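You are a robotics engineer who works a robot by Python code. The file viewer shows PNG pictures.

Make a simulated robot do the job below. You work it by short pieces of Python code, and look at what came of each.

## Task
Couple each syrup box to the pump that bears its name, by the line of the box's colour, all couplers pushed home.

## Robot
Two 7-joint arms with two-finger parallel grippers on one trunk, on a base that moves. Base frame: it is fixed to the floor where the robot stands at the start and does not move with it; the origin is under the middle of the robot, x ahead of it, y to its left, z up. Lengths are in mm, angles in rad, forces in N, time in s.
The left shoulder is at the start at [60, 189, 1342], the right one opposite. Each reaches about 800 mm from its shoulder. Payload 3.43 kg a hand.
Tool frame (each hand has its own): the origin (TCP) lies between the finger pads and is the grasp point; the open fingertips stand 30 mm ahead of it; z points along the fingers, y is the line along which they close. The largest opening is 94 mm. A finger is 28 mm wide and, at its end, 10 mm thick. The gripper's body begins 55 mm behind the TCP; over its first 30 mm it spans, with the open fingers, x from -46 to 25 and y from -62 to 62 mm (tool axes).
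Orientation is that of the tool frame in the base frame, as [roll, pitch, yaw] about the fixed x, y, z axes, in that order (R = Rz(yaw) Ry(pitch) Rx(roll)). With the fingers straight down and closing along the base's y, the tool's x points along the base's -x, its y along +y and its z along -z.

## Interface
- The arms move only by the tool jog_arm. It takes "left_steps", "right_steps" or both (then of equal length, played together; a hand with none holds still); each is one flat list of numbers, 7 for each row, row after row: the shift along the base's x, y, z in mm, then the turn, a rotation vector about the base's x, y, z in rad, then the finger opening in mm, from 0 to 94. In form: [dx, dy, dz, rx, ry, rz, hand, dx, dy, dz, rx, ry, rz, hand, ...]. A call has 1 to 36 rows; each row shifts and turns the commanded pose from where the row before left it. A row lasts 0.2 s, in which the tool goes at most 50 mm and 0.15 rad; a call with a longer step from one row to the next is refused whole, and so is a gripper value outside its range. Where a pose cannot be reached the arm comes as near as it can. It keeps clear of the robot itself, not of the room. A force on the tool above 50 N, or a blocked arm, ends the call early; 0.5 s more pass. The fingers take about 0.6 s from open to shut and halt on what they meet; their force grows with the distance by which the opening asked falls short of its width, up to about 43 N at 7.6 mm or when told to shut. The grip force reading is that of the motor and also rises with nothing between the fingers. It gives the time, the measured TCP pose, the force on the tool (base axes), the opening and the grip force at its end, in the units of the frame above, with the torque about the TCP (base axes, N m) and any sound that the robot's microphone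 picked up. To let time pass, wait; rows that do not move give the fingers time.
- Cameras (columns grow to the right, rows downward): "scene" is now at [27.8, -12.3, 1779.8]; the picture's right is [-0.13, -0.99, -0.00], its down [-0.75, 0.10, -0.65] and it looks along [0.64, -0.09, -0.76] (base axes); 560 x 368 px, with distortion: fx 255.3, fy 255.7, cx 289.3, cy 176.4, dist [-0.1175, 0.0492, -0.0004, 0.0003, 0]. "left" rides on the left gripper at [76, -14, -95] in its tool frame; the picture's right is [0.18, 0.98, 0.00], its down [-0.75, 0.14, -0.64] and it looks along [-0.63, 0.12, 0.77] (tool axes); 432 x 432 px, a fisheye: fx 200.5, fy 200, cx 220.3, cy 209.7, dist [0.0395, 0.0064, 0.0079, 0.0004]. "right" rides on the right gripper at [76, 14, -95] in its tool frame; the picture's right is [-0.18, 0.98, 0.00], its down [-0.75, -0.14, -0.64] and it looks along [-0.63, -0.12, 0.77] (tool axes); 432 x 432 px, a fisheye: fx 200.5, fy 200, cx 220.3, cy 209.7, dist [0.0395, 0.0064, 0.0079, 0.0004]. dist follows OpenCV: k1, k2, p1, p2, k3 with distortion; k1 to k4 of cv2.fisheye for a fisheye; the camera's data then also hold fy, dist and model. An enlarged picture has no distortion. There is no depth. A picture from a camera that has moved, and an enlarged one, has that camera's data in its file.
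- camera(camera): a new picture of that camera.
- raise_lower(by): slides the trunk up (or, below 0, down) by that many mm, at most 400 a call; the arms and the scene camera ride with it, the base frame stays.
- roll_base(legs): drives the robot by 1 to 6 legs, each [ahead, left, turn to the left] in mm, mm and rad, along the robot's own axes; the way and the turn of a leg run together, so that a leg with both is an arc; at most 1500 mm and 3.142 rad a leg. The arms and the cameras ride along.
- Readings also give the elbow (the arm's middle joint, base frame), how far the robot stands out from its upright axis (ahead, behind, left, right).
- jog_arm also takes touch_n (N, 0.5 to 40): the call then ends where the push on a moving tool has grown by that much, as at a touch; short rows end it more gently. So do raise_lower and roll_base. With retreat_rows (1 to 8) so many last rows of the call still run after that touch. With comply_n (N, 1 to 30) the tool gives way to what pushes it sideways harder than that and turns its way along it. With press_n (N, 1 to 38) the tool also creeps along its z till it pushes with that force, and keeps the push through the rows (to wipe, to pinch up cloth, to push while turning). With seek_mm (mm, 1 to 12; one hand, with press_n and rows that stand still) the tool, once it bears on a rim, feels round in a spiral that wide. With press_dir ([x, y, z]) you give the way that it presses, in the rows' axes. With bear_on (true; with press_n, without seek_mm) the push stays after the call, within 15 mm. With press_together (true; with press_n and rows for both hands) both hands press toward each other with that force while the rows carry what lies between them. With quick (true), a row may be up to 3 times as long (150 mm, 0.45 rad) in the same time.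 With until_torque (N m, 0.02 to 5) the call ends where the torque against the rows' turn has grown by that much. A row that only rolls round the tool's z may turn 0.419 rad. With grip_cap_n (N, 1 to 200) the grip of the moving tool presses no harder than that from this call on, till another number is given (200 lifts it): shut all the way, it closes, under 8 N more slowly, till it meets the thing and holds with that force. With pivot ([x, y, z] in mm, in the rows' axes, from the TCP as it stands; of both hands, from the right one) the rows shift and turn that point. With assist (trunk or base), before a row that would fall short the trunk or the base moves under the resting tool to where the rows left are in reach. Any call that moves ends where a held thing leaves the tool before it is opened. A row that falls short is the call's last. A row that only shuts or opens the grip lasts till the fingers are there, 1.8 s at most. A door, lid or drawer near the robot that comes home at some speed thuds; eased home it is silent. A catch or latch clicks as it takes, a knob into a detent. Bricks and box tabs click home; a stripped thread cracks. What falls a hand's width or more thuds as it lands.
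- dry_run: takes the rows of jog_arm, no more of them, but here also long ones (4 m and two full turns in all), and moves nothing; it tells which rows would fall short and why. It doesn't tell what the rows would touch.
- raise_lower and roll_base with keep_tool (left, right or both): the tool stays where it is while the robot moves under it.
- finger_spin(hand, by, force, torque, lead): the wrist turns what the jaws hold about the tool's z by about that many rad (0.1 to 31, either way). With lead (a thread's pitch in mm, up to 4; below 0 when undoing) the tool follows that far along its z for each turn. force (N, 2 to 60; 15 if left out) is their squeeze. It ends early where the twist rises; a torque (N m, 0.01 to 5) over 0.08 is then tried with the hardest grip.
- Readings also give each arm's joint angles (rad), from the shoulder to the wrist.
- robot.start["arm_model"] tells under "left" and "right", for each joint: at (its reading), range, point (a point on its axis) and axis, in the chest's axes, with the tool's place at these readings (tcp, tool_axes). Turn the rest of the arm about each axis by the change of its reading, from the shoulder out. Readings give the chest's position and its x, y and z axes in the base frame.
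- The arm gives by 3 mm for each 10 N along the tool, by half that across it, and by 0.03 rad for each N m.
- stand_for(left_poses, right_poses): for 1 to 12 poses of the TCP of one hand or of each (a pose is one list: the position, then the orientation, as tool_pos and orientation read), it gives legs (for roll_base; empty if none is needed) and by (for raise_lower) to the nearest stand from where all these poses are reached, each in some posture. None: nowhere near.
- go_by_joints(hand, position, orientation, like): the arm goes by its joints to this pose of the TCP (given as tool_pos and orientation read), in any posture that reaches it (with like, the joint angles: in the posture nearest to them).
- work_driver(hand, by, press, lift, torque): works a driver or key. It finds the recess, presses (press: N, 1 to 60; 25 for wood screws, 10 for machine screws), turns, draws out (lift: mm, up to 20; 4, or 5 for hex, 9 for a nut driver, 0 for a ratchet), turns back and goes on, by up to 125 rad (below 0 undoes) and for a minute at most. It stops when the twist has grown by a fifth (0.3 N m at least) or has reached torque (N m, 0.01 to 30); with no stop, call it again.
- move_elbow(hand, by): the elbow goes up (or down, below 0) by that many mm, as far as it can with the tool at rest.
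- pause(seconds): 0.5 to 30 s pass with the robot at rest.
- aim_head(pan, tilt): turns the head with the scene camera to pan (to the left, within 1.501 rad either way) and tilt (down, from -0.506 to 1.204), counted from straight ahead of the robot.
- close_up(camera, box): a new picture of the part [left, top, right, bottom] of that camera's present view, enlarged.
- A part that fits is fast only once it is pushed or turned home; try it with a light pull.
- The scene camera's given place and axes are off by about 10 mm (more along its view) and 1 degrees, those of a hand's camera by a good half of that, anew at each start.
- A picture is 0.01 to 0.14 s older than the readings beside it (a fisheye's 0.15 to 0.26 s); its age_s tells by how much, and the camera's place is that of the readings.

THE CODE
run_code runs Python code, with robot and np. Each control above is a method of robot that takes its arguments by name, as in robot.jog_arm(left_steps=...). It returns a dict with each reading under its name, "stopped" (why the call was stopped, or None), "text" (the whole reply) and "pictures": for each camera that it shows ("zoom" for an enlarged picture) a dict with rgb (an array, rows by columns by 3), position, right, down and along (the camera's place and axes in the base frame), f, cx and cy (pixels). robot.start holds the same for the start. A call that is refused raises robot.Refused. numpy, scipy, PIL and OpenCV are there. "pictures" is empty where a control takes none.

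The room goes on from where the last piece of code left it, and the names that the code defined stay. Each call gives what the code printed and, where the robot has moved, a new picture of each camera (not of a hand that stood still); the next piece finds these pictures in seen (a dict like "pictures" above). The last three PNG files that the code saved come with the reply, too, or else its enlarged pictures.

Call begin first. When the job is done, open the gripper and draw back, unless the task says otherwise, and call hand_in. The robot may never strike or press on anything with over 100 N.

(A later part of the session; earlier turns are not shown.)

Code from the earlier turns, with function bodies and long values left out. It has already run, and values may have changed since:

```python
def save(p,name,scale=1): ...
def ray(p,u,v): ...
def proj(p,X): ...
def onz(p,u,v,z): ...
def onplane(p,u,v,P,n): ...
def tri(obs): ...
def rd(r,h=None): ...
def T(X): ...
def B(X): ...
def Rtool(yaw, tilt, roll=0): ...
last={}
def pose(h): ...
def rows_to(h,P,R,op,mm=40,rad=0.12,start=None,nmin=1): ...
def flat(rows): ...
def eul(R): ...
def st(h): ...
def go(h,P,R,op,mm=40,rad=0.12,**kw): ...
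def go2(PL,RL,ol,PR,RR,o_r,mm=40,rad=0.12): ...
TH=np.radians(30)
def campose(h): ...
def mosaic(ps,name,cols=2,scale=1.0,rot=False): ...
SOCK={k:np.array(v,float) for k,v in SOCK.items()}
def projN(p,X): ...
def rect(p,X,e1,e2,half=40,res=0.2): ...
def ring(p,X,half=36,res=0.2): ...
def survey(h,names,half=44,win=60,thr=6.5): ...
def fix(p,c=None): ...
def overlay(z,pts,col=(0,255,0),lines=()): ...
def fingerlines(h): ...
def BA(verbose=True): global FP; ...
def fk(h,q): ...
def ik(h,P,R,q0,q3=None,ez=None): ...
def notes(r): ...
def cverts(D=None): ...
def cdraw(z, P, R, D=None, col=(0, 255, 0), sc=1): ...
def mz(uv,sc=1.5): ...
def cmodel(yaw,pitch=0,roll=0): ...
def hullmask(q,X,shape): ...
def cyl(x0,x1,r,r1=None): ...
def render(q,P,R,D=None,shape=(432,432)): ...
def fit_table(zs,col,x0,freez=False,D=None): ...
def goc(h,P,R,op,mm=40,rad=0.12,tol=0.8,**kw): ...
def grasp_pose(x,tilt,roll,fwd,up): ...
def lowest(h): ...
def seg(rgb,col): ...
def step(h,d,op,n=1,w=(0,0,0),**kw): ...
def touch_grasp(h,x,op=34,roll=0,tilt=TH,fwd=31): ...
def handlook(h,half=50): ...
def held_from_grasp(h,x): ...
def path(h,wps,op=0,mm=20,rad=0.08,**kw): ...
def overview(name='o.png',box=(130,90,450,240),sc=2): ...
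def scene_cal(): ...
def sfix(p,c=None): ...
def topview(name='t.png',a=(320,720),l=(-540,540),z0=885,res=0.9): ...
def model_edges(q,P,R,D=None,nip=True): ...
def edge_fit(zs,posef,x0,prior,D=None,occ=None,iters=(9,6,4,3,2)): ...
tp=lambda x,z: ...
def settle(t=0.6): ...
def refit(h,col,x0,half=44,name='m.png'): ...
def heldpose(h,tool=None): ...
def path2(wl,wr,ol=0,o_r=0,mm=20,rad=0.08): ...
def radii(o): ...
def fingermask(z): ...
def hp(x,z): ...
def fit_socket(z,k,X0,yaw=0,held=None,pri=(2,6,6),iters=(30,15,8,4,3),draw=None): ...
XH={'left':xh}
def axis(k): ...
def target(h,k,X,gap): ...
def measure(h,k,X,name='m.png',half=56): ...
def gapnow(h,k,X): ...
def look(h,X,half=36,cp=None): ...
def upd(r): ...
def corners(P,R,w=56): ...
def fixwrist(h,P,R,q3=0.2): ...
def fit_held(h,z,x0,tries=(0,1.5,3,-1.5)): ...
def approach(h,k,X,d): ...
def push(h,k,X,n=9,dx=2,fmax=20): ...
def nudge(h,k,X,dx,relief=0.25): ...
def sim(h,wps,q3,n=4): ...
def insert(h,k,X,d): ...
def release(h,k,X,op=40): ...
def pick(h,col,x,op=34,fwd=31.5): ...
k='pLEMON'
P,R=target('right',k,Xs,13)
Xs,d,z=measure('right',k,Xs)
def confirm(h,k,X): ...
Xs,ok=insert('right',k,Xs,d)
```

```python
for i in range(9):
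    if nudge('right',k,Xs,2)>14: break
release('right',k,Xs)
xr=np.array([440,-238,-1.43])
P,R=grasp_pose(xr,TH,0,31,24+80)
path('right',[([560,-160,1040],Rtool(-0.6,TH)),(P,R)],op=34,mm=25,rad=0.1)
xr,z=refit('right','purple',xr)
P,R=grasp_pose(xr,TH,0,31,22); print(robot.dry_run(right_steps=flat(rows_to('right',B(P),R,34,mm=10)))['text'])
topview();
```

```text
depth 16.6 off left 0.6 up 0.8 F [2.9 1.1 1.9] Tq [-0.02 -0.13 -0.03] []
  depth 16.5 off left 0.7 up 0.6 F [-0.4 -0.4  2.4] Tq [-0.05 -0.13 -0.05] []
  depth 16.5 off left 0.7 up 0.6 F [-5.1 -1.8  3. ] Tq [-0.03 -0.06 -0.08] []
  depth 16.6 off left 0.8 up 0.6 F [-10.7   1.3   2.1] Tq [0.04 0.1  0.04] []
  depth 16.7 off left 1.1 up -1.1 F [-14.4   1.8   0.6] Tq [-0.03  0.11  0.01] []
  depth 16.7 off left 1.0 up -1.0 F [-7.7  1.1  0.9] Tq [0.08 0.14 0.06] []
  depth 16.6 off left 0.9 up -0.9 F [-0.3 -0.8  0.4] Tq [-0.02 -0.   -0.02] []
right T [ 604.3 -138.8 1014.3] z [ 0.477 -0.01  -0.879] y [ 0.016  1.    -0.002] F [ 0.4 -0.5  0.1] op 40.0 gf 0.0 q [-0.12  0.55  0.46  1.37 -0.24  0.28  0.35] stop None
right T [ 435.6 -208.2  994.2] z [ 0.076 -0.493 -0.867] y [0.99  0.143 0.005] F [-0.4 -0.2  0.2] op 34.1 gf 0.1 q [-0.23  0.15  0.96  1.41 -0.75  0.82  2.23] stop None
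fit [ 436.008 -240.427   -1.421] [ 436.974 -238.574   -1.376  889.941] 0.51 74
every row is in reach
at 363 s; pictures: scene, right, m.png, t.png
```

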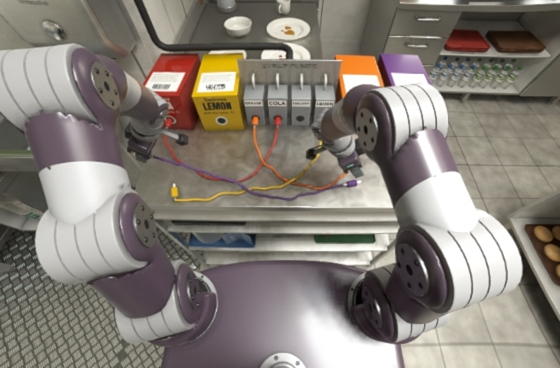

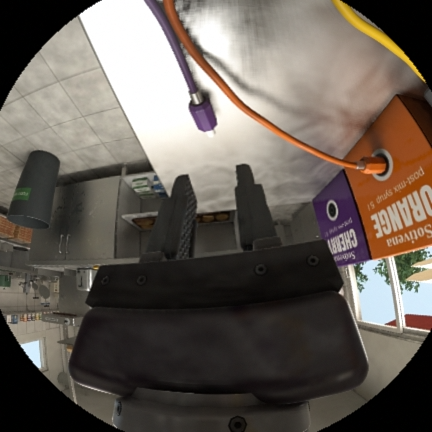

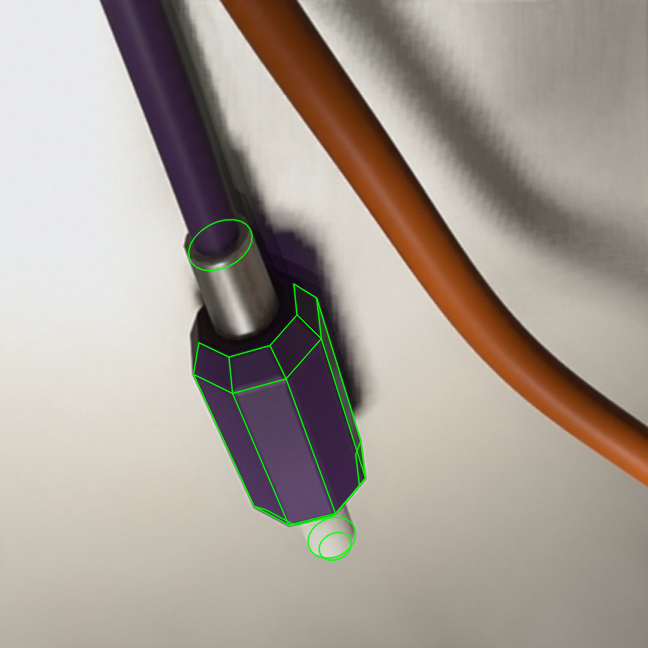

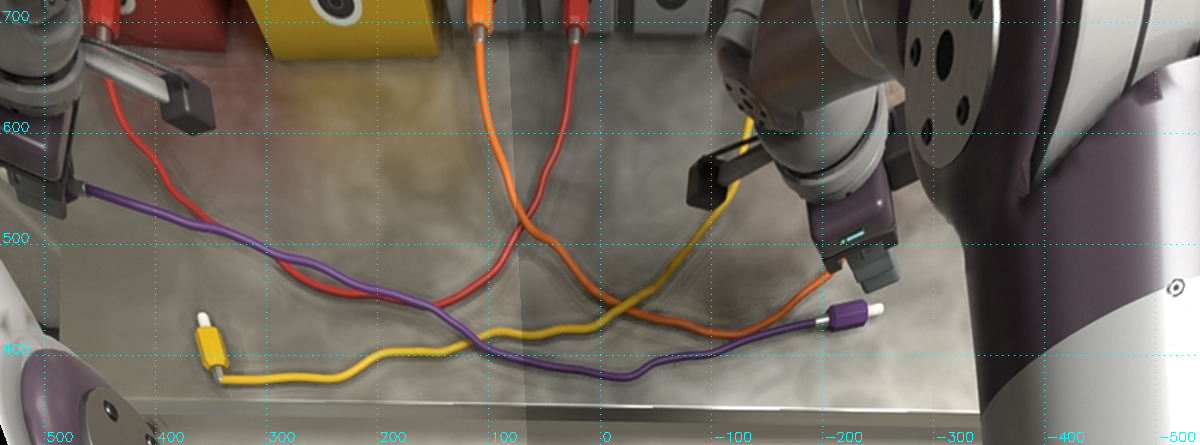

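```python
xr=pick('right','purple',xr,op=32,fwd=32.5)
```

```text
right T [ 431.6 -206.   935.3] z [ 0.089 -0.495 -0.864] y [ 0.983  0.183 -0.004] F [ 0.5  0.1 -0.5] op 31.6 gf 0.1 q [-0.24  0.26  1.05  1.34 -0.85  0.73  2.34] stop None
fit [ 435.08  -242.557   -1.421] [ 435.774 -238.217   -1.372  890.86 ] 0.41 77
STOP stopped in row 12 (right hand): the force on the tool changed by as much as was asked; the commanded pose now 
right T [ 429.6 -206.1  913. ] z [ 0.095 -0.492 -0.865] y [ 0.98   0.198 -0.005] F [ 0.6 -0.9  0.1] op 31.6 gf 0.1 q [-0.24  0.3   1.09  1.31 -0.9   0.69  2.4 ] stop stopped in row 12 (right hand): the force on the tool changed by as much as was asked; the commanded pose now lies on the row's line, as far along as the tool got
lowest 879.8988483249519
right T [ 427.2 -207.   914.2] z [ 0.098 -0.492 -0.865] y [ 0.981  0.196 -0.001] F [-1.3 -0.5  1.7] op 19.0 gf 43.4 q [-0.24  0.29  1.09  1.31 -0.9   0.69  2.4 ] stop None
expected [ 32.25    0.    -24.712   0.      0.      0.   ]
    [ 32.149   0.292 -23.633   0.006   0.015  -0.   ] 0.26 30
    [ 32.127   0.298 -23.623   0.006   0.015  -0.001] 0.27 30
    [ 32.022   0.133 -23.942  -0.064  -0.012  -0.019] 0.49 24
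    [ 32.148   0.342 -23.594   0.007   0.02   -0.001] 0.26 30
held [ 32.148   0.342 -23.594   0.007   0.02   -0.001]
at 371 s; pictures: scene, right, m0.png, m2.png
```

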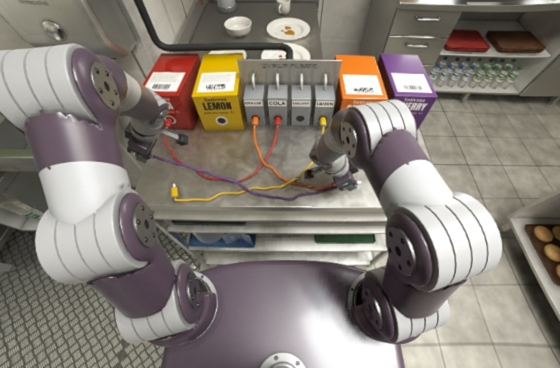

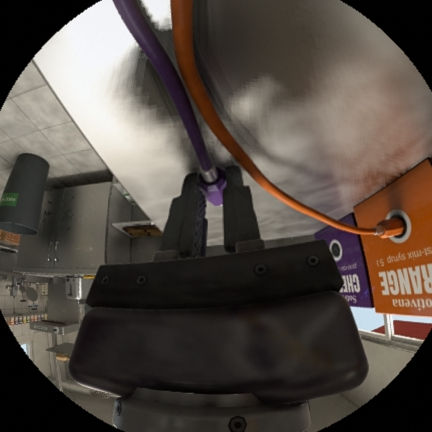

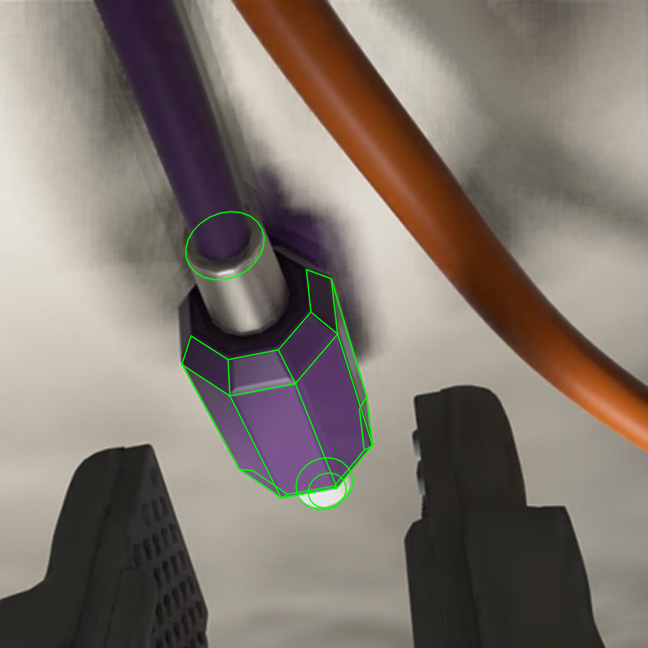

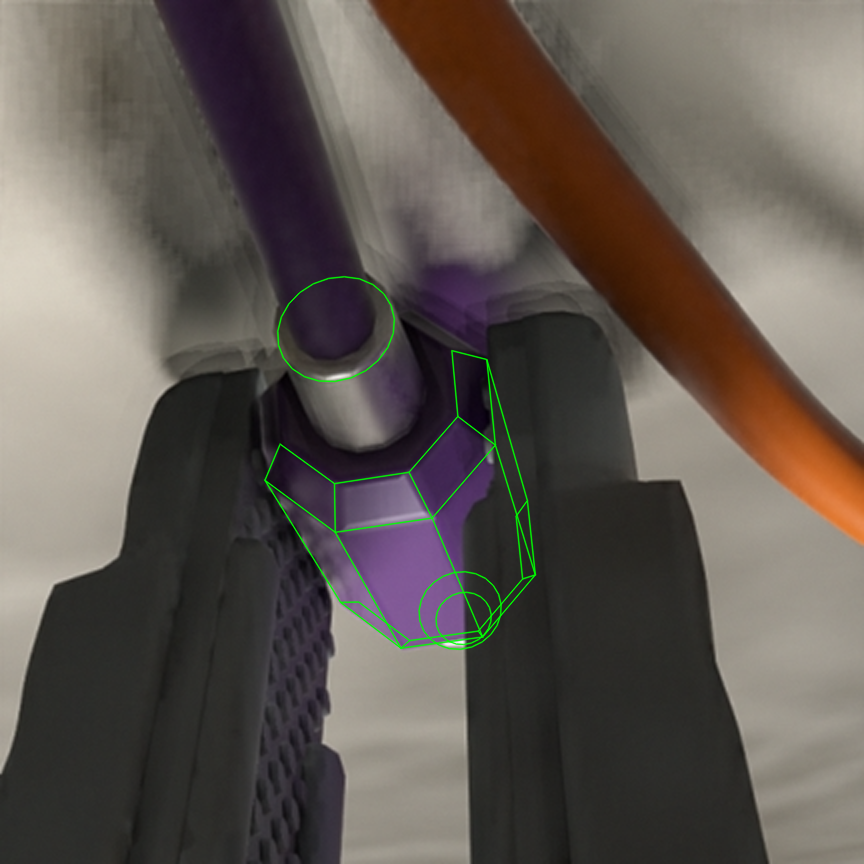

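```python
pl,Rl=pose('left'); pr,Rr_=pose('right')
path2([([446,375,1045],Rl),([450,355,1010],Rtool(1.3,TH))],[([424,-203,945],Rr_),([430,-205,1000],Rtool(-1.28,TH))],mm=15)
upd(robot.raise_lower(by=110)); st('left'); st('right')
settle(); overview();
```

```text
left T [ 450.   355.7 1009.4] z [ 0.138  0.482 -0.865] y [-0.963  0.268 -0.004] F [ 0.1 -0.3 -0.4] op 19.1 gf 43.0 q [ 0.19  0.37  0.47  1.76 -1.06  0.53  2.04] stop None
right T [ 430.3 -203.8 1001.9] z [ 0.145 -0.481 -0.865] y [ 0.956  0.293 -0.002] F [ 0.  -0.2 -0.8] op 18.9 gf 43.5 q [-0.24  0.07  0.98  1.48 -0.8   0.77  2.16] stop None
left T [ 449.7  354.3 1118.5] z [ 0.137  0.482 -0.865] y [-0.963  0.268 -0.003] F [-0.2 -0.3 -0.6] op 19.1 gf 43.4 q [ 0.19  0.37  0.45  1.78 -1.06  0.53  2.04] stop None
right T [ 431.9 -204.4 1111.1] z [ 0.145 -0.481 -0.865] y [ 0.956  0.293 -0.002] F [-0.1  0.3 -1.2] op 18.9 gf 42.8 q [-0.24  0.08  0.96  1.48 -0.81  0.76  2.16] stop None
at 375 s; pictures: scene, right, left, o.png
```

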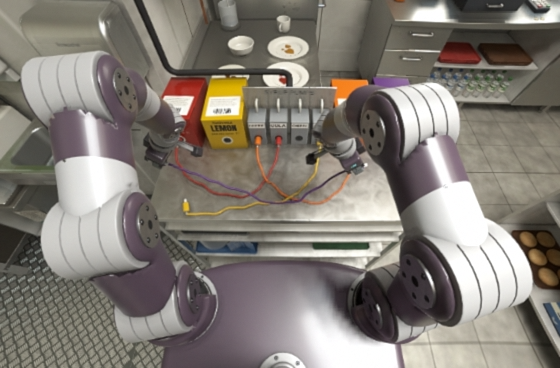

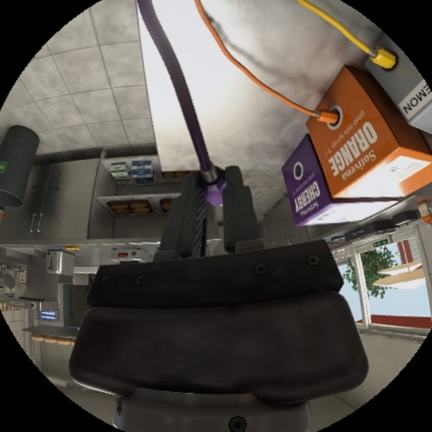

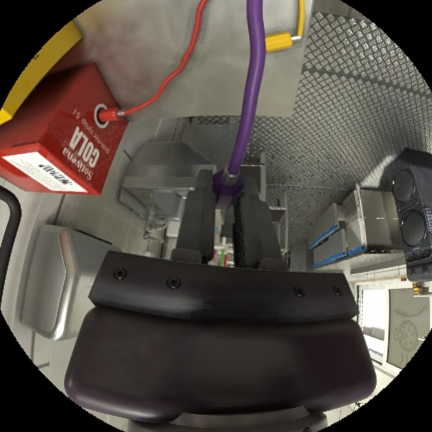

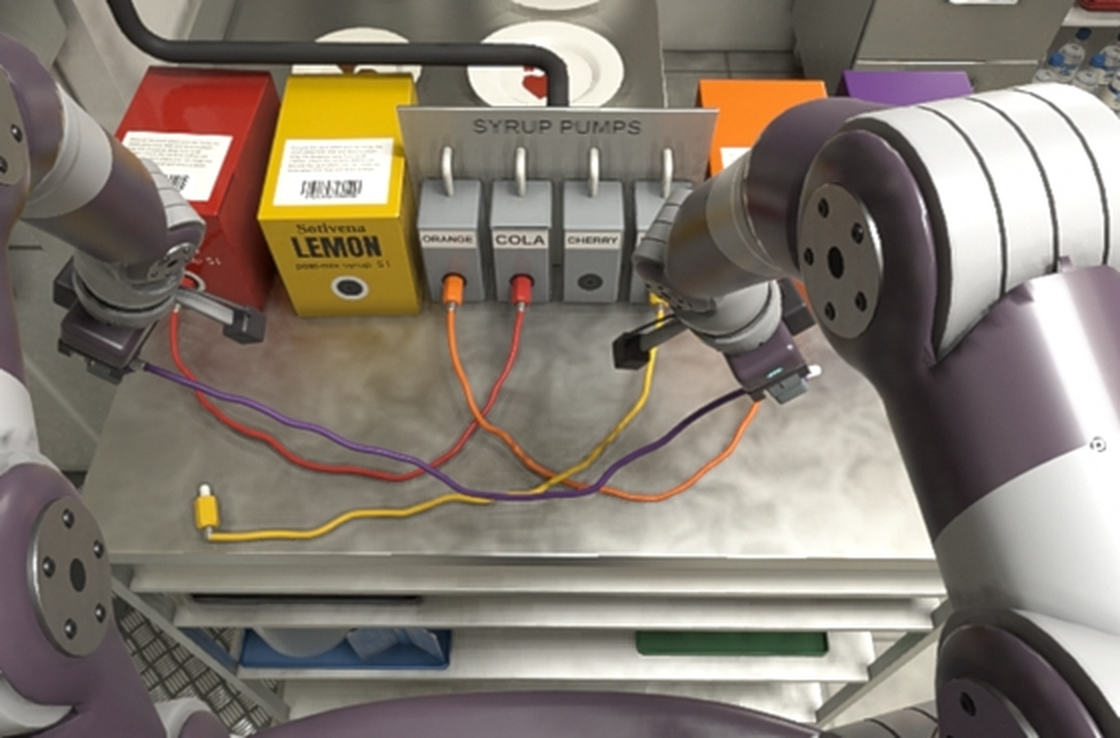

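```python
path2([([500,115,1115],Rtool(0.85,TH)),([560,-40,1125],Rtool(0.25,TH))],[([500,-395,1115],Rtool(-1.0,TH)),([560,-435,1125],Rtool(-0.25,TH))],mm=22,rad=0.07)
settle(); overview();
```

```text
left T [ 560.   -37.9 1126. ] z [ 0.484  0.128 -0.866] y [-0.249  0.968  0.004] F [ 0.2 -0.2 -0.1] op 19.1 gf 43.8 q [-0.56  0.71  0.27  1.38 -0.78  0.55  1.44] stop None
right T [ 560.7 -434.7 1124.6] z [ 0.485 -0.123 -0.866] y [0.25  0.968 0.003] F [-0.1  0.5 -0.6] op 18.9 gf 43.0 q [ 0.5   0.67  0.24  1.5   0.52  0.25 -0.72] stop None
at 382 s; pictures: scene, right, left, o.png
```

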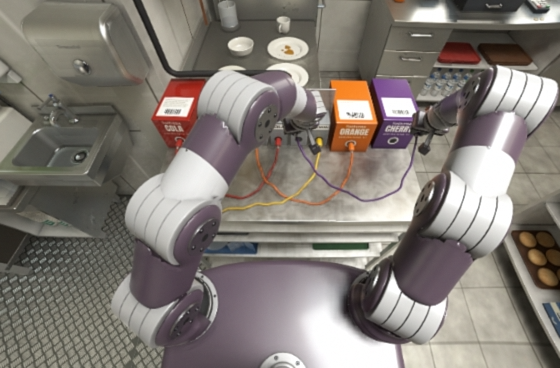

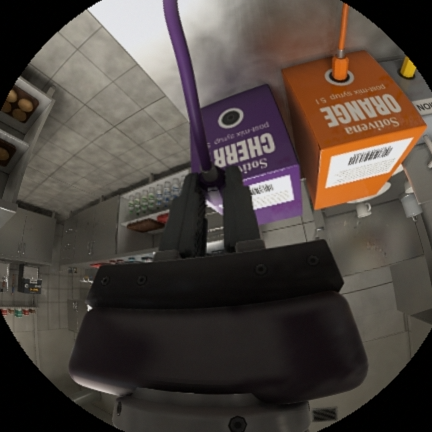

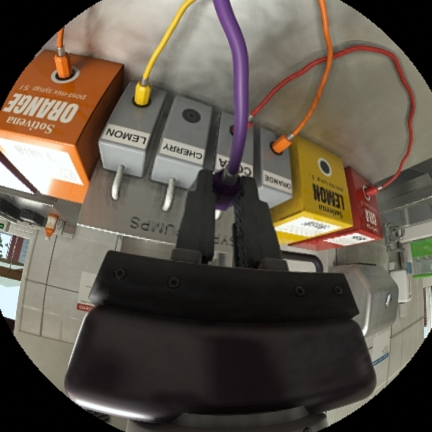

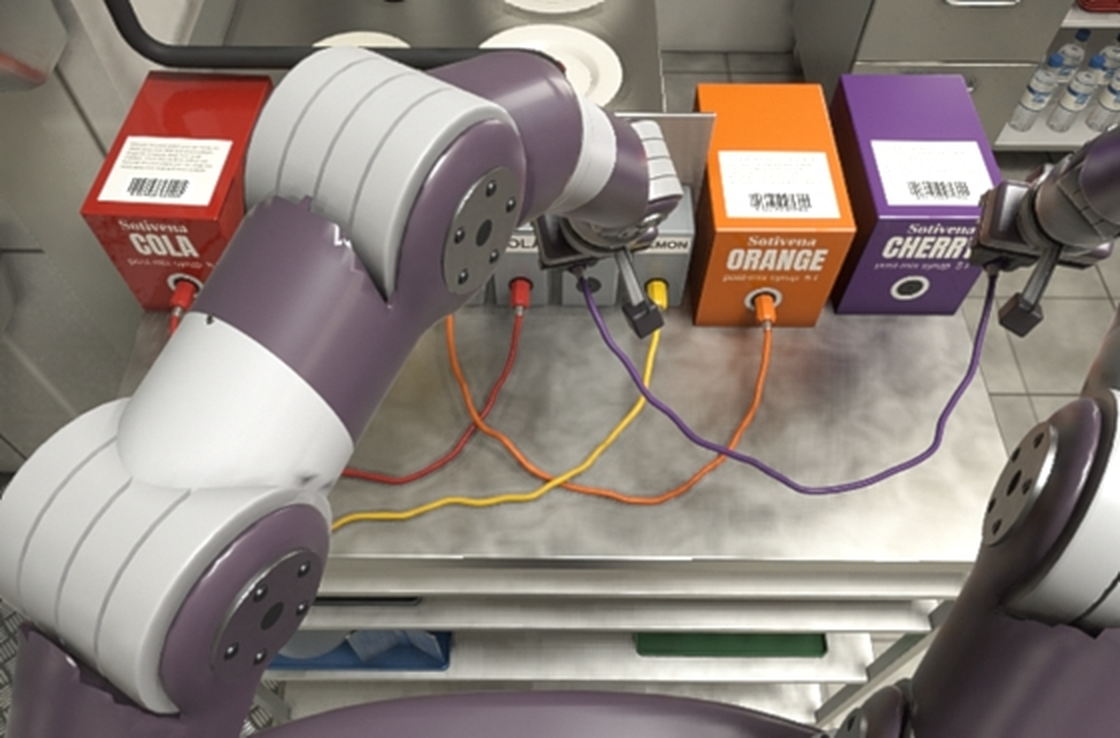

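```python
path2([([595,-58,1110],Rtool(0.05,TH))],[([588,-438,1110],Rtool(-0.05,TH))],mm=12,rad=0.06)
upd(robot.raise_lower(by=-110)); st('left'); st('right')
settle()
zl=handlook('left'); zr=handlook('right')
XH['left']=fit_held('left',zl,XH['left'],tries=(0,0.7,-0.7)); XH['right']=fit_held('right',zr,XH['right'],tries=(0,0.7,-0.7))
def bright(im,g=0.6): return np.clip(255*(im/255.)**g,0,255).astype(np.uint8)
mosaic([bright(cdraw(zl,*hp(XH['left'],zl),sc=1.6)),bright(cdraw(zr,*hp(XH['right'],zr),sc=1.6))],'m.png')
topview();
```

```text
left T [ 596.3  -58.6 1110.1] z [ 0.495  0.025 -0.868] y [-0.044  0.999  0.003] F [-0.2 -0.7 -0.5] op 18.8 gf 43.0 q [-0.52  0.85  0.19  1.27 -0.64  0.47  1.09] stop None
right T [ 589.1 -436.9 1110.5] z [ 0.497 -0.025 -0.867] y [ 0.047  0.999 -0.001] F [-0.2 -0.   0.1] op 18.9 gf 43.2 q [ 0.52  0.79  0.24  1.3   0.61  0.4  -0.98] stop None
left T [ 595.4  -58.6 1000.1] z [ 0.495  0.025 -0.868] y [-0.045  0.999  0.003] F [ 0.2 -0.7 -0.3] op 19.0 gf 43.5 q [-0.52  0.85  0.19  1.26 -0.64  0.47  1.09] stop None
right T [ 589.3 -437.2 1002.1] z [ 0.497 -0.025 -0.867] y [ 0.047  0.999 -0.001] F [0.1 0.7 0.4] op 18.9 gf 43.0 q [ 0.51  0.79  0.24  1.3   0.61  0.4  -0.98] stop None
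    [ 31.01   -0.078 -21.575  -0.014   0.011   0.008] 0.39 27
    [ 31.282   0.252 -21.759  -0.016   0.038   0.006] 0.45 29
    [ 30.723  -0.181 -21.439  -0.011  -0.006   0.014] 0.31 29
held [ 30.723  -0.181 -21.439  -0.011  -0.006   0.014]
    [ 31.983   0.48  -23.179   0.011   0.033  -0.008] 0.44 29
    [ 31.953   0.492 -23.162   0.011   0.033  -0.007] 0.47 29
    [ 32.      0.46  -23.197   0.011   0.032  -0.008] 0.44 29
held [ 32.      0.46  -23.197   0.011   0.032  -0.008]
at 386 s; pictures: scene, right, left, m.png, t.png
```

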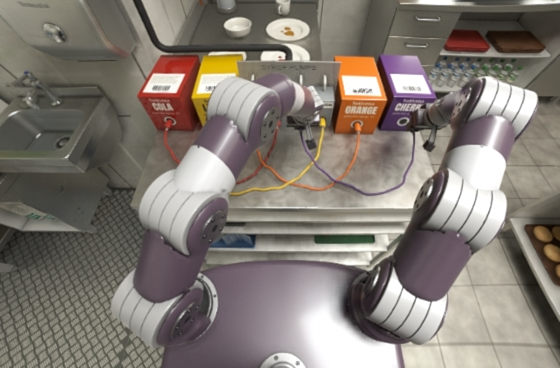

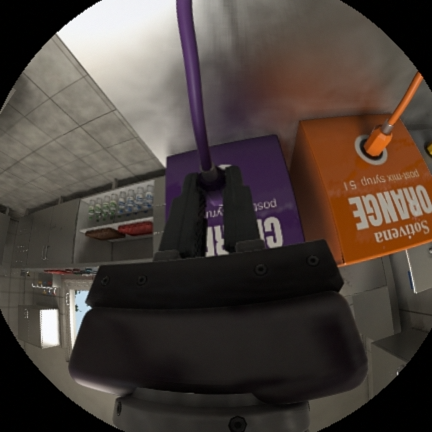

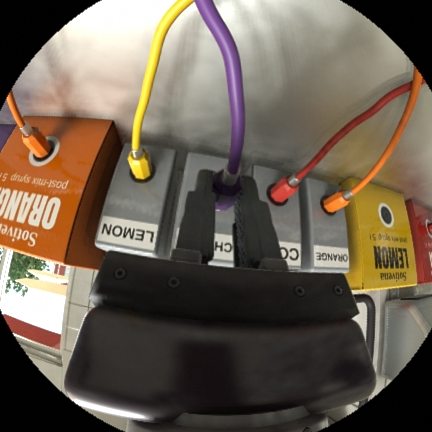

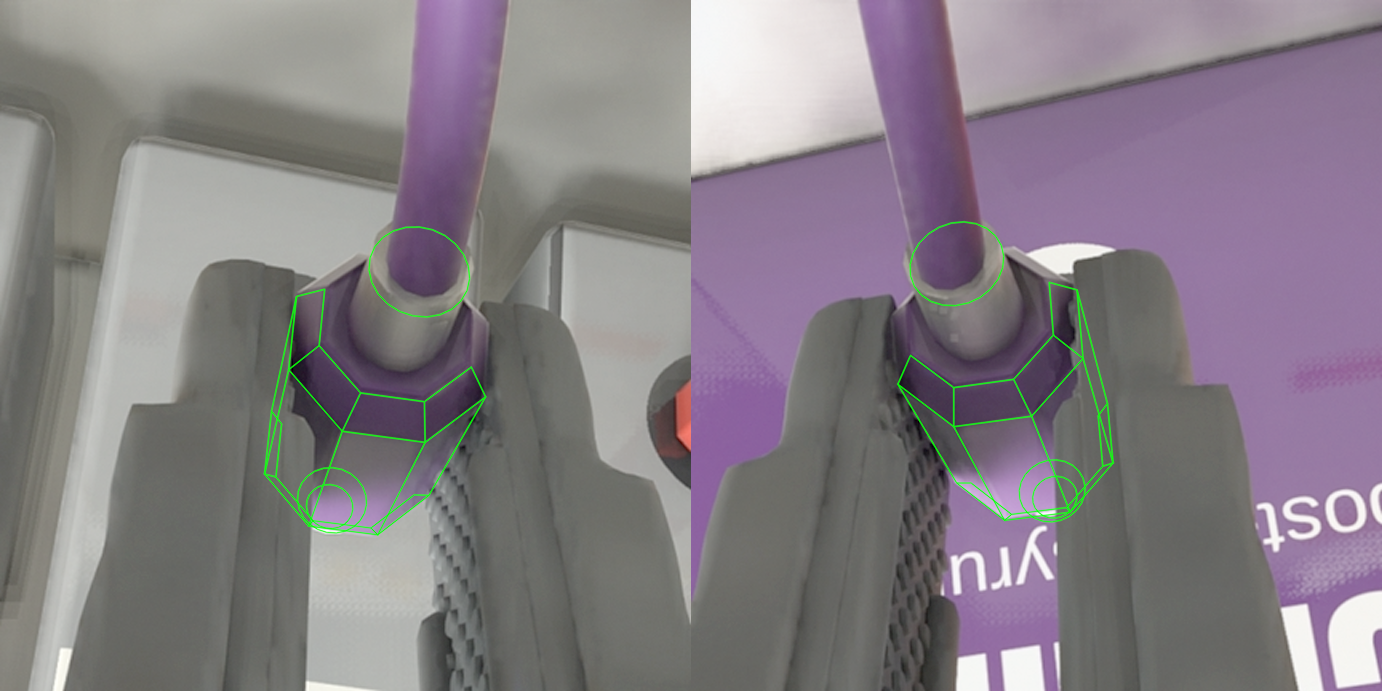

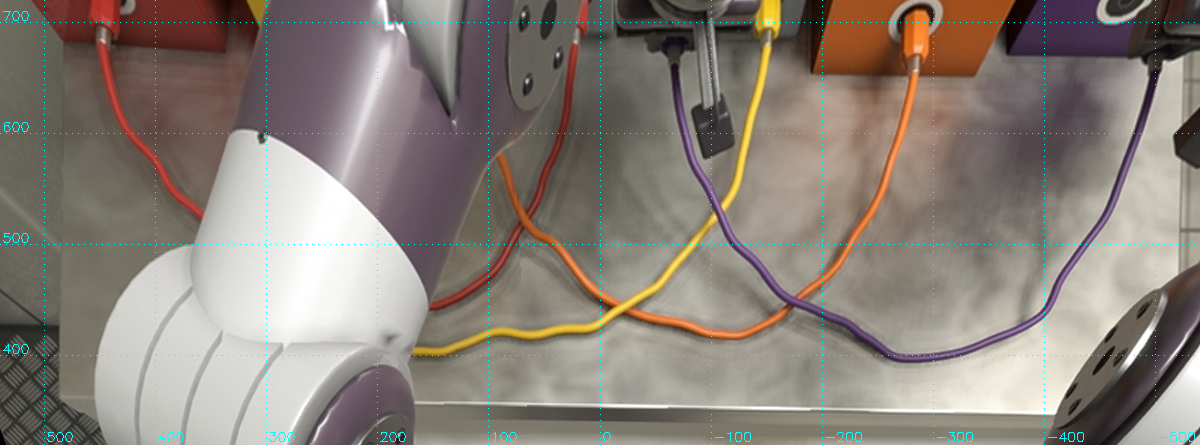

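```python
def confirm(h,k,X):
    nudge(h,k,X,1.5); d0=gapnow(h,k,X)
    for i in range(9):
        if nudge(h,k,X,-2)<-4: break
    print('moved under pull',round(gapnow(h,k,X)-d0,1))
    for i in range(10):
        if nudge(h,k,X,2)>14: break
XH['left'][1]=-0.4; XH['left'][5]=0.01
path2([target('left','pCHERRY',SOCK['pCHERRY'],17)],[target('right','bCHERRY',SOCK['bCHERRY'],17)],mm=8,rad=0.04)
k='pCHERRY'; Xs=SOCK[k].copy()
Xs,d,z=measure('left',k,Xs)
if np.linalg.norm(d[1:])<5: Xs,ok=insert('left',k,Xs,d)
```

```text
left T [613.1 -56.8 955.3] z [ 0.512 -0.018 -0.859] y [ 0.026  1.    -0.005] F [-0.1  0.2  0.4] op 19.0 gf 43.4 q [-0.49  0.96  0.21  1.19 -0.68  0.36  1.06] stop None
right T [ 601.2 -436.5  962. ] z [ 0.493 -0.007 -0.87 ] y [0.019 1.    0.003] F [-0.2  0.6 -0.1] op 18.9 gf 42.5 q [ 0.51  0.91  0.25  1.19  0.65  0.4  -1.04] stop None
socket [677.8 -60.3 935.6] n 39 res 0.0
gap 17.2 need left -1.3 up 1.6 dir [ 1.    -0.015  0.003]
socket [677.8 -60.5 935.4] n 40 res 0.12
gap 11.3 need left 1.1 up 0.1 dir [ 1.    -0.014  0.003]
socket [677.9 -61.2 936. ] n 31 res 0.22
gap 2.7 need left -0.1 up 0.1 dir [ 1.    -0.016  0.004]
  depth 6.3 off left 0.7 up -0.1 F [-3.7  3.2 -0.9] Tq [0.06 0.12 0.1 ] []
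  depth 6.5 off left 1.3 up -1.0 F [-6.1  0.7 -2.6] Tq [0.   0.22 0.04] []
  depth 11.1 off left -0.0 up -0.1 F [-3.1 -0.9 -2.5] Tq [-0.03  0.16 -0.02] []
  depth 12.0 off left 1.2 up 0.0 F [-5.2  0.8 -0.4] Tq [0.02 0.13 0.01] []
  depth 12.4 off left 0.7 up -0.3 F [-10.6   0.8   2.7] Tq [-0.04  0.16  0.04] []
  depth 12.7 off left 0.6 up -0.2 F [-11.    0.7   1.3] Tq [-0.03  0.18  0.01] []
  HEARD snap
  depth 17.1 off left 0.9 up 0.1 F [-9.8 -0.6  0.9] Tq [-0.03  0.24  0.03] [('heard', 'snap')]
snap True
  depth 17.5 off left 0.6 up -0.6 F [-10.9   0.3   0.6] Tq [-0.01  0.23  0.04] []
  depth 17.5 off left 0.6 up -0.6 F [-10.9   0.3   0.6] Tq [-0.01  0.23  0.04] []
  depth 17.6 off left 0.6 up -0.5 F [-7.2  0.3  0.1] Tq [-0.01  0.18  0.05] []
  depth 17.5 off left 0.8 up -0.4 F [ 2.9 -0.3 -1.8] Tq [-0.02  0.11  0.02] []
  depth 17.4 off left 0.6 up -0.5 F [ 7.  -2.2 -2.9] Tq [-0.04  0.03 -0.05] []
  depth 17.4 off left 0.6 up -0.5 F [ 7.  -2.2 -2.9] Tq [-0.04  0.03 -0.05] []
moved under pull -0.1
  depth 17.4 off left 0.6 up -0.4 F [2.2 0.1 0.5] Tq [ 0.   -0.02  0.05] []
  depth 17.5 off left 0.7 up -0.4 F [-7.2  1.   3.4] Tq [0.02 0.02 0.05] []
  depth 17.5 off left 0.7 up -0.7 F [-7.1  0.3  0.2] Tq [-0.    0.19  0.02] []
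  depth 17.5 off left 0.9 up -0.6 F [-11.9  -0.5   0.7] Tq [-0.    0.24  0.03] []
  depth 17.7 off left 0.9 up -0.6 F [-16.7   0.8   1.3] Tq [0.04 0.37 0.06] []
at 411 s; pictures: scene, right, left, m.png
```

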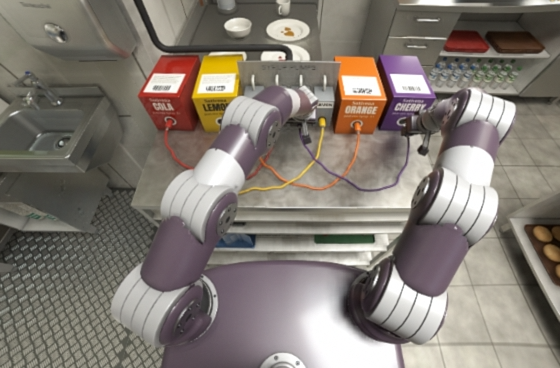

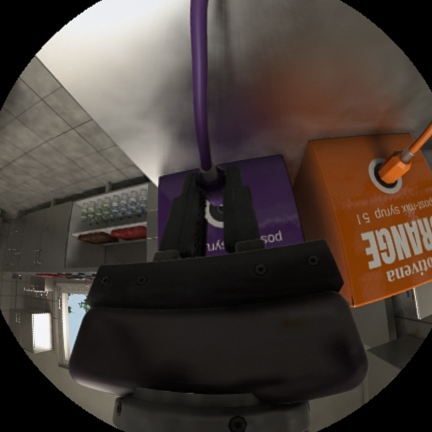

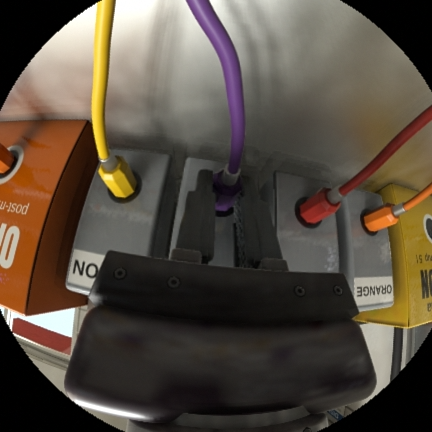

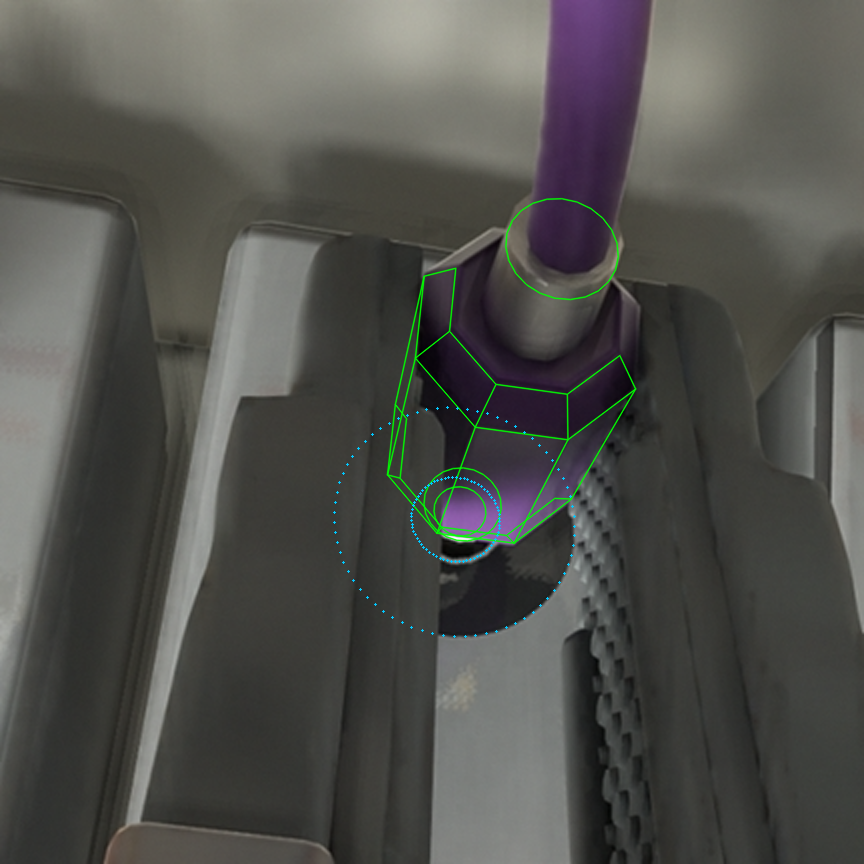

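```python
release('left',k,Xs)
k='bCHERRY'; Xs=SOCK[k].copy()
Xs,d,z=measure('right',k,Xs)
if np.linalg.norm(d[1:])<5: Xs,ok=insert('right',k,Xs,d)
```

```text
depth 17.6 off left 0.6 up -0.6 F [-9.5  1.8  2.6] Tq [0.07 0.27 0.1 ] []
  depth 17.6 off left 0.7 up -0.6 F [-3.1  1.6 -2.7] Tq [0.05 0.24 0.16] []
  depth 17.6 off left 0.7 up -0.4 F [ 0.   2.1 -1.4] Tq [0.08 0.2  0.12] []
left T [ 604.8  -58.1 1010.2] z [ 0.516 -0.012 -0.857] y [0.026 1.    0.002] F [-0.3 -0.2  0.1] op 39.7 gf 0.1 q [-0.5   0.84  0.18  1.26 -0.6   0.43  0.97] stop None
socket [ 667.8 -439.4  937.5] n 49 res 0.22
gap 15.9 need left -1.5 up -1.1 dir [ 1.    -0.028  0.003]
socket [ 667.8 -439.3  937.4] n 42 res 0.22
gap 12.3 need left 0.0 up -0.3 dir [ 1.    -0.028  0.001]
socket [ 667.8 -439.2  936.9] n 36 res 0.23
gap 3.3 need left 0.8 up 0.7 dir [ 1.    -0.028  0.002]
socket [ 667.8 -439.5  935.2] n 38 res 0.24
gap 3.4 need left -0.1 up 0.2 dir [ 1.    -0.029  0.001]
  depth 8.3 off left -0.3 up 1.5 F [-1.3 -0.8 -1.8] Tq [ 0.02  0.07 -0.01] []
  depth 10.2 off left -0.4 up 1.6 F [-4.1  1.7 -1. ] Tq [0.08 0.16 0.08] []
  depth 12.2 off left -0.3 up 0.7 F [-4.9  0.7 -0.4] Tq [ 0.01  0.18 -0.04] []
  depth 13.8 off left -0.2 up 1.1 F [-2.6  0.3 -2.9] Tq [ 0.02  0.16 -0.01] []
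  depth 14.3 off left -0.2 up 1.0 F [-4.6 -0.2 -1.7] Tq [0.   0.11 0.01] []
  depth 16.7 off left -0.1 up 0.6 F [-7.9  0.  -0.2] Tq [0.02 0.2  0.01] []
  depth 16.7 off left 0.1 up 1.5 F [-10.2   1.7   0.3] Tq [0.06 0.21 0.11] []
  depth 18.0 off left -0.8 up 1.9 F [-13.6   0.9   1. ] Tq [0.04 0.29 0.04] []
  HEARD snap
  depth 20.8 off left 0.3 up 0.1 F [-11.4   0.3   0.1] Tq [0.04 0.21 0.01] [('heard', 'snap')]
snap True
  depth 20.8 off left 0.2 up -0.0 F [-13.4   1.    0.5] Tq [0.02 0.22 0.08] []
  depth 20.8 off left 0.2 up -0.0 F [-13.4   1.    0.5] Tq [0.02 0.22 0.08] []
  depth 20.8 off left 0.1 up 0.0 F [-8.7  0.3 -0.3] Tq [-0.    0.19  0.03] []
  depth 20.8 off left 0.2 up 0.0 F [-4.5  2.9 -0.3] Tq [0.08 0.1  0.07] []
  depth 20.9 off left 0.3 up 0.1 F [-1.3  0.5 -1.5] Tq [0.07 0.06 0.05] []
  depth 21.0 off left -0.1 up -0.1 F [ 6.4  0.9 -3.6] Tq [ 0.04 -0.1   0.08] []
  depth 21.0 off left -0.1 up -0.1 F [ 6.4  0.9 -3.6] Tq [ 0.04 -0.1   0.08] []
moved under pull 0.2
  depth 21.0 off left -0.1 up -0.1 F [ 1.3 -0.8 -0.7] Tq [ 0.01 -0.17  0.03] []
  depth 20.9 off left 0.0 up -0.2 F [-3.4 -0.8  2.4] Tq [-0.01 -0.1  -0.06] []
  depth 21.0 off left -0.1 up -0.1 F [-8.9 -1.9  2. ] Tq [-0.08  0.06 -0.07] []
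  depth 21.0 off left -0.1 up -0.1 F [-11.9  -0.6   2.1] Tq [-0.06  0.11 -0.02] []
  depth 21.6 off left 0.9 up 0.4 F [-16.7  -1.3   1.7] Tq [-0.06  0.15 -0.04] []
at 447 s; pictures: scene, right, left, m.png
```

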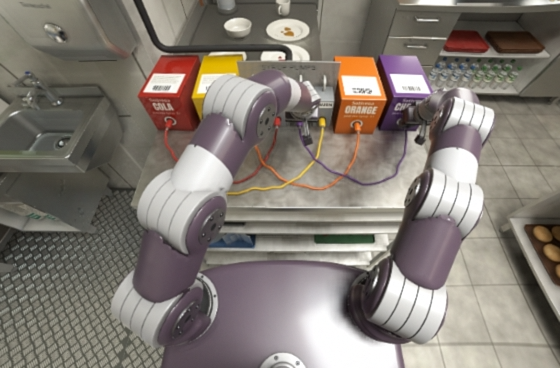

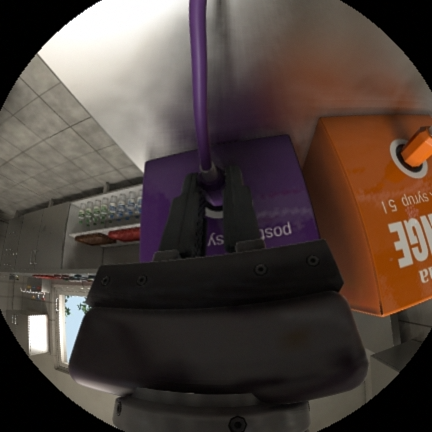

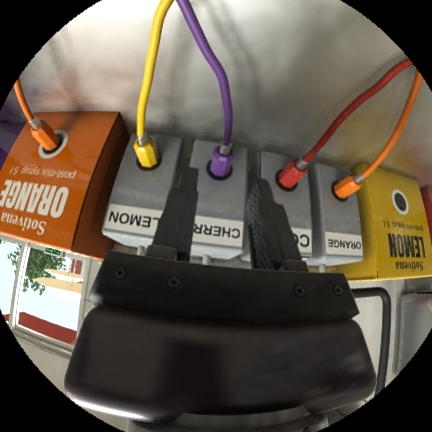

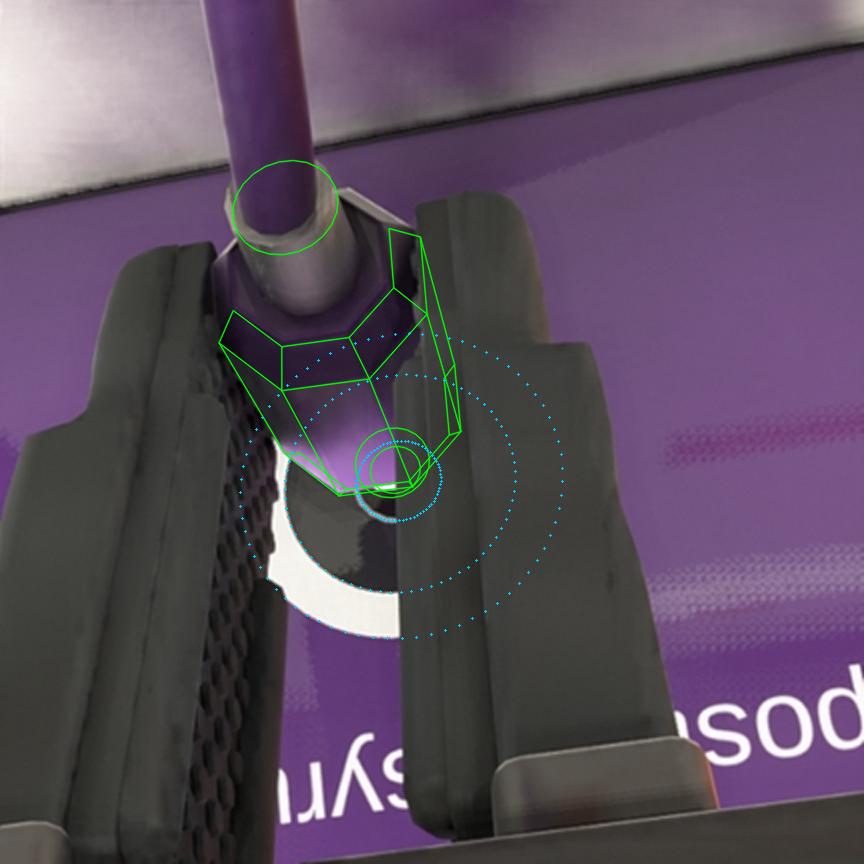

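```python
release('right',k,Xs)
path('right',[([520,-420,1100],Rtool(0,0.3))],op=40,mm=25)
xl=np.array([425,355,0.25])
P,R=grasp_pose(xl,TH,0,31,24)
print(P,last['chest position'])
for dz in (0,80,160):
  for da in (0,120):
    for q3 in (0,0.9):
        q,e=ik('left',P+[da,0,dz],R,[0.3,0.5,q3,2,0,0.3,0],q3=q3); print(dz,da,q.round(2),round(e,3))
```

```text
depth 21.7 off left 0.9 up 0.5 F [-11.7  -0.5   2.2] Tq [-0.02  0.15 -0.03] []
  depth 21.6 off left 1.0 up 0.4 F [-5.3 -0.  -1.8] Tq [-0.02  0.09  0.  ] []
  depth 21.7 off left 1.0 up 0.6 F [ 2.4  0.3 -3.3] Tq [-0.03  0.08 -0.01] []
right T [ 595.6 -437.7 1014.8] z [ 0.489 -0.009 -0.872] y [ 0.017  1.    -0.001] F [-0.5 -0.8  1. ] op 39.9 gf 0.1 q [ 0.51  0.8   0.21  1.26  0.54  0.47 -0.93] stop None
right T [ 520.6 -421.6 1101. ] z [ 0.299  0.001 -0.954] y [-0.003  1.     0.001] F [-0.5 -0.4  0.5] op 39.9 gf 0.1 q [ 0.52  0.55  0.15  1.45  0.22  0.75 -0.67] stop None
[394.964 347.33  913.5  ] [197.6, 134.1, 1179.6]
0 0 [ 0.53  0.85  0.    2.38 -0.24 -0.61 -0.04] 0.0
0 0 [ 0.53  0.3   0.9   1.83 -0.35 -0.42  0.08] 0.0
0 120 [ 0.37  0.93  0.    1.94 -0.24 -0.26  0.13] 0.0
0 120 [ 0.37  0.46  0.9   1.34 -0.65 -0.1   0.54] 0.0
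80 0 [ 0.53  0.55  0.    2.44 -0.39 -0.38  0.12] 0.0
80 0 [ 0.53 -0.01  0.9   1.89 -0.77 -0.2   0.52] 0.0
80 120 [ 0.37  0.7   0.    1.99 -0.69 -0.09  0.59] 0.0
80 120 [ 0.37  0.23  0.9   1.39  0.55  0.12 -0.65] 0.0
160 0 [ 0.53  0.27  0.    2.4   1.84  0.14 -2.08] 0.0
160 0 [ 0.53 -0.28  0.9   1.85  0.72  0.21 -0.95] 0.0
160 120 [ 0.37  0.51  0.    1.96  0.38  0.16 -0.48] 0.0
160 120 [ 0.37  0.04  0.9   1.36  0.19  0.33 -0.28] 0.0
at 456 s; pictures: scene, right
```

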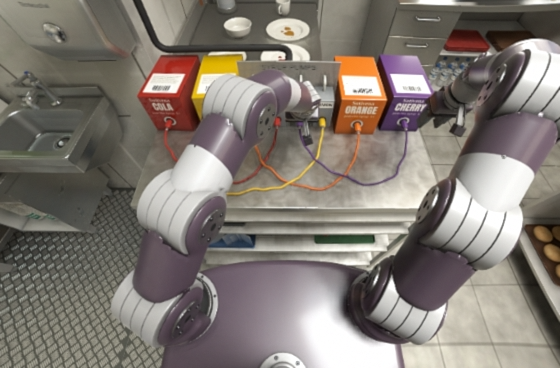

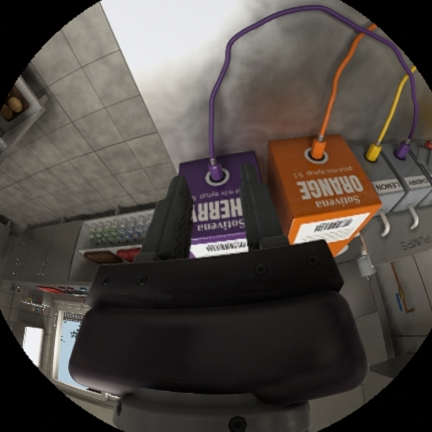

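```python
path('left',[([560,-20,1060],Rtool(0.2,TH)),([520,320,1060],Rtool(0.7,0.45))],op=34,mm=35,rad=0.1)
P,R=grasp_pose(xl,TH,0,31,24+100)
upd(robot.raise_lower(by=50))
q,e=ik('left',P,R,[0.5,0.5,0,2.3,-0.3,-0.4,0],q3=0.1); print(q,e)
upd(robot.go_by_joints(hand='left',position=list(B(P)),orientation=eul(R),like=list(q))); st('left')
xl,z=refit('left','yellow',xl)
```

```text
left T [ 521.5  321.5 1060.2] z [ 0.336  0.273 -0.901] y [-0.64   0.768 -0.006] F [-0.3 -0.9  0.3] op 34.0 gf 0.0 q [ 0.2   0.4   0.31  1.7  -0.56  0.39  0.98] stop None
[ 0.523  0.588  0.1    2.373 -0.321 -0.448  0.051] 4.1762436704147375e-11
left T [ 395.7  347.9 1013.3] z [ 0.484  0.122 -0.866] y [-0.245  0.97  -0.   ] F [ 0.9 -0.3  0.1] op 34.0 gf 0.2 q [ 0.53  0.5   0.32  2.24 -0.33 -0.44  0.06] stop None
fit [422.09  352.664   0.291] [421.491 352.72    0.298 889.896] 0.39 65
at 463 s; pictures: scene, right, left, m.png
```

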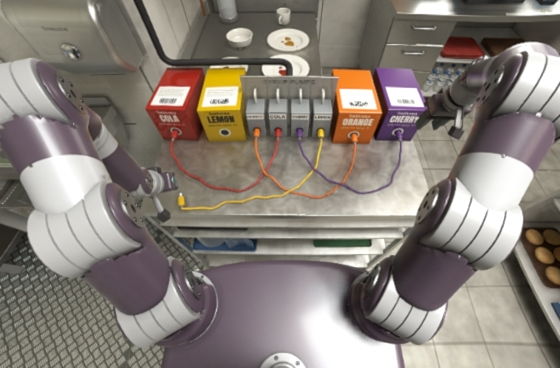

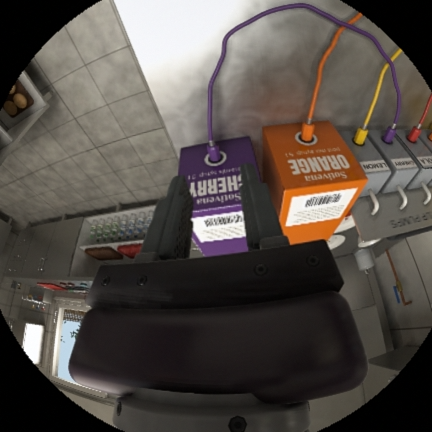

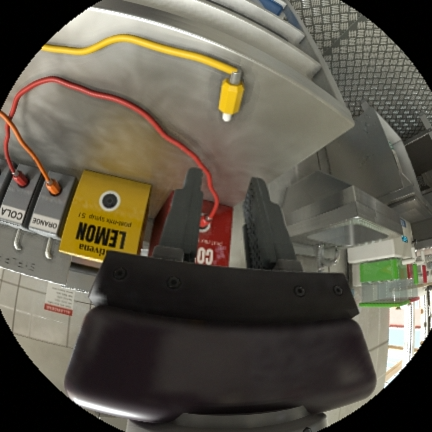

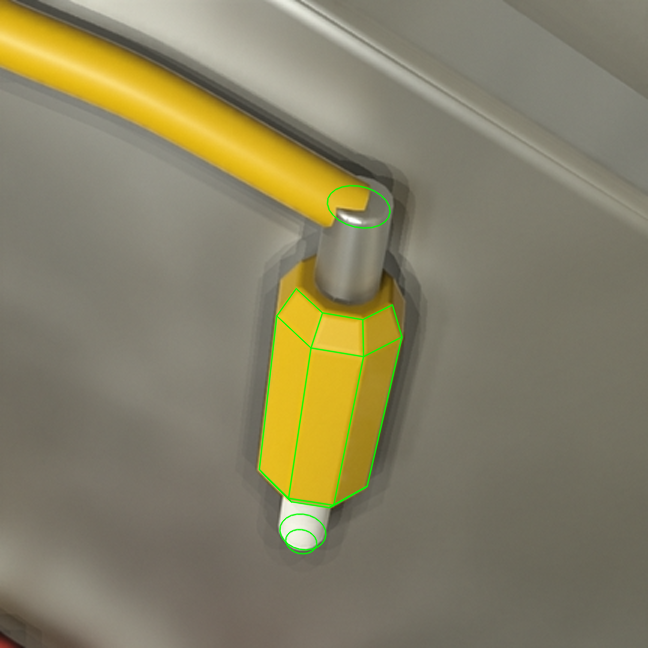

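```python
P,R=grasp_pose(xl,TH,0,31,22); t=robot.dry_run(left_steps=flat(rows_to('left',B(P),R,34,mm=10)))['text']; print(t)
if 'every row' in t: xl=pick('left','yellow',xl,op=32,fwd=31.5)
```

```text
every row is in reach
left T [388.4 342.4 937.7] z [ 0.479  0.145 -0.866] y [-0.292  0.957 -0.001] F [-0.  -0.4  0.4] op 32.0 gf 0.1 q [ 0.51  0.69  0.43  2.13 -0.18 -0.63 -0.04] stop None
fit [422.82  352.654   0.307] [420.614 351.332   0.299 891.172] 0.46 76
STOP stopped in row 12 (left hand): the force on the tool changed by as much as was asked; the commanded pose now l
left T [391.9 342.3 913.6] z [ 0.479  0.144 -0.866] y [-0.291  0.957 -0.002] F [-0.1 -0.7  0.1] op 32.0 gf 0.0 q [ 0.5   0.77  0.46  2.06 -0.16 -0.67 -0.04] stop stopped in row 12 (left hand): the force on the tool changed by as much as was asked; the commanded pose now lies on the row's line, as far along as the tool got
lowest 880.5621173113806
left T [391.8 342.4 913.6] z [ 0.475  0.151 -0.867] y [-0.301  0.954  0.001] F [0.2 0.2 0.1] op 19.0 gf 43.5 q [ 0.49  0.76  0.46  2.07 -0.15 -0.67 -0.04] stop None
expected [ 30.225   0.    -23.952   0.      0.      0.   ]
    [ 29.654  -0.409 -21.717  -0.004   0.002   0.001] 0.29 30
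    [ 29.691  -0.381 -21.742  -0.005   0.004   0.001] 0.23 30
    [ 29.66   -0.4   -21.721  -0.004   0.004   0.001] 0.27 30
    [ 29.643   0.954 -24.391   0.048   0.035  -0.002] 0.5 29
held [ 29.691  -0.381 -21.742  -0.005   0.004   0.001]
at 472 s; pictures: scene, left, m0.png, m2.png
```

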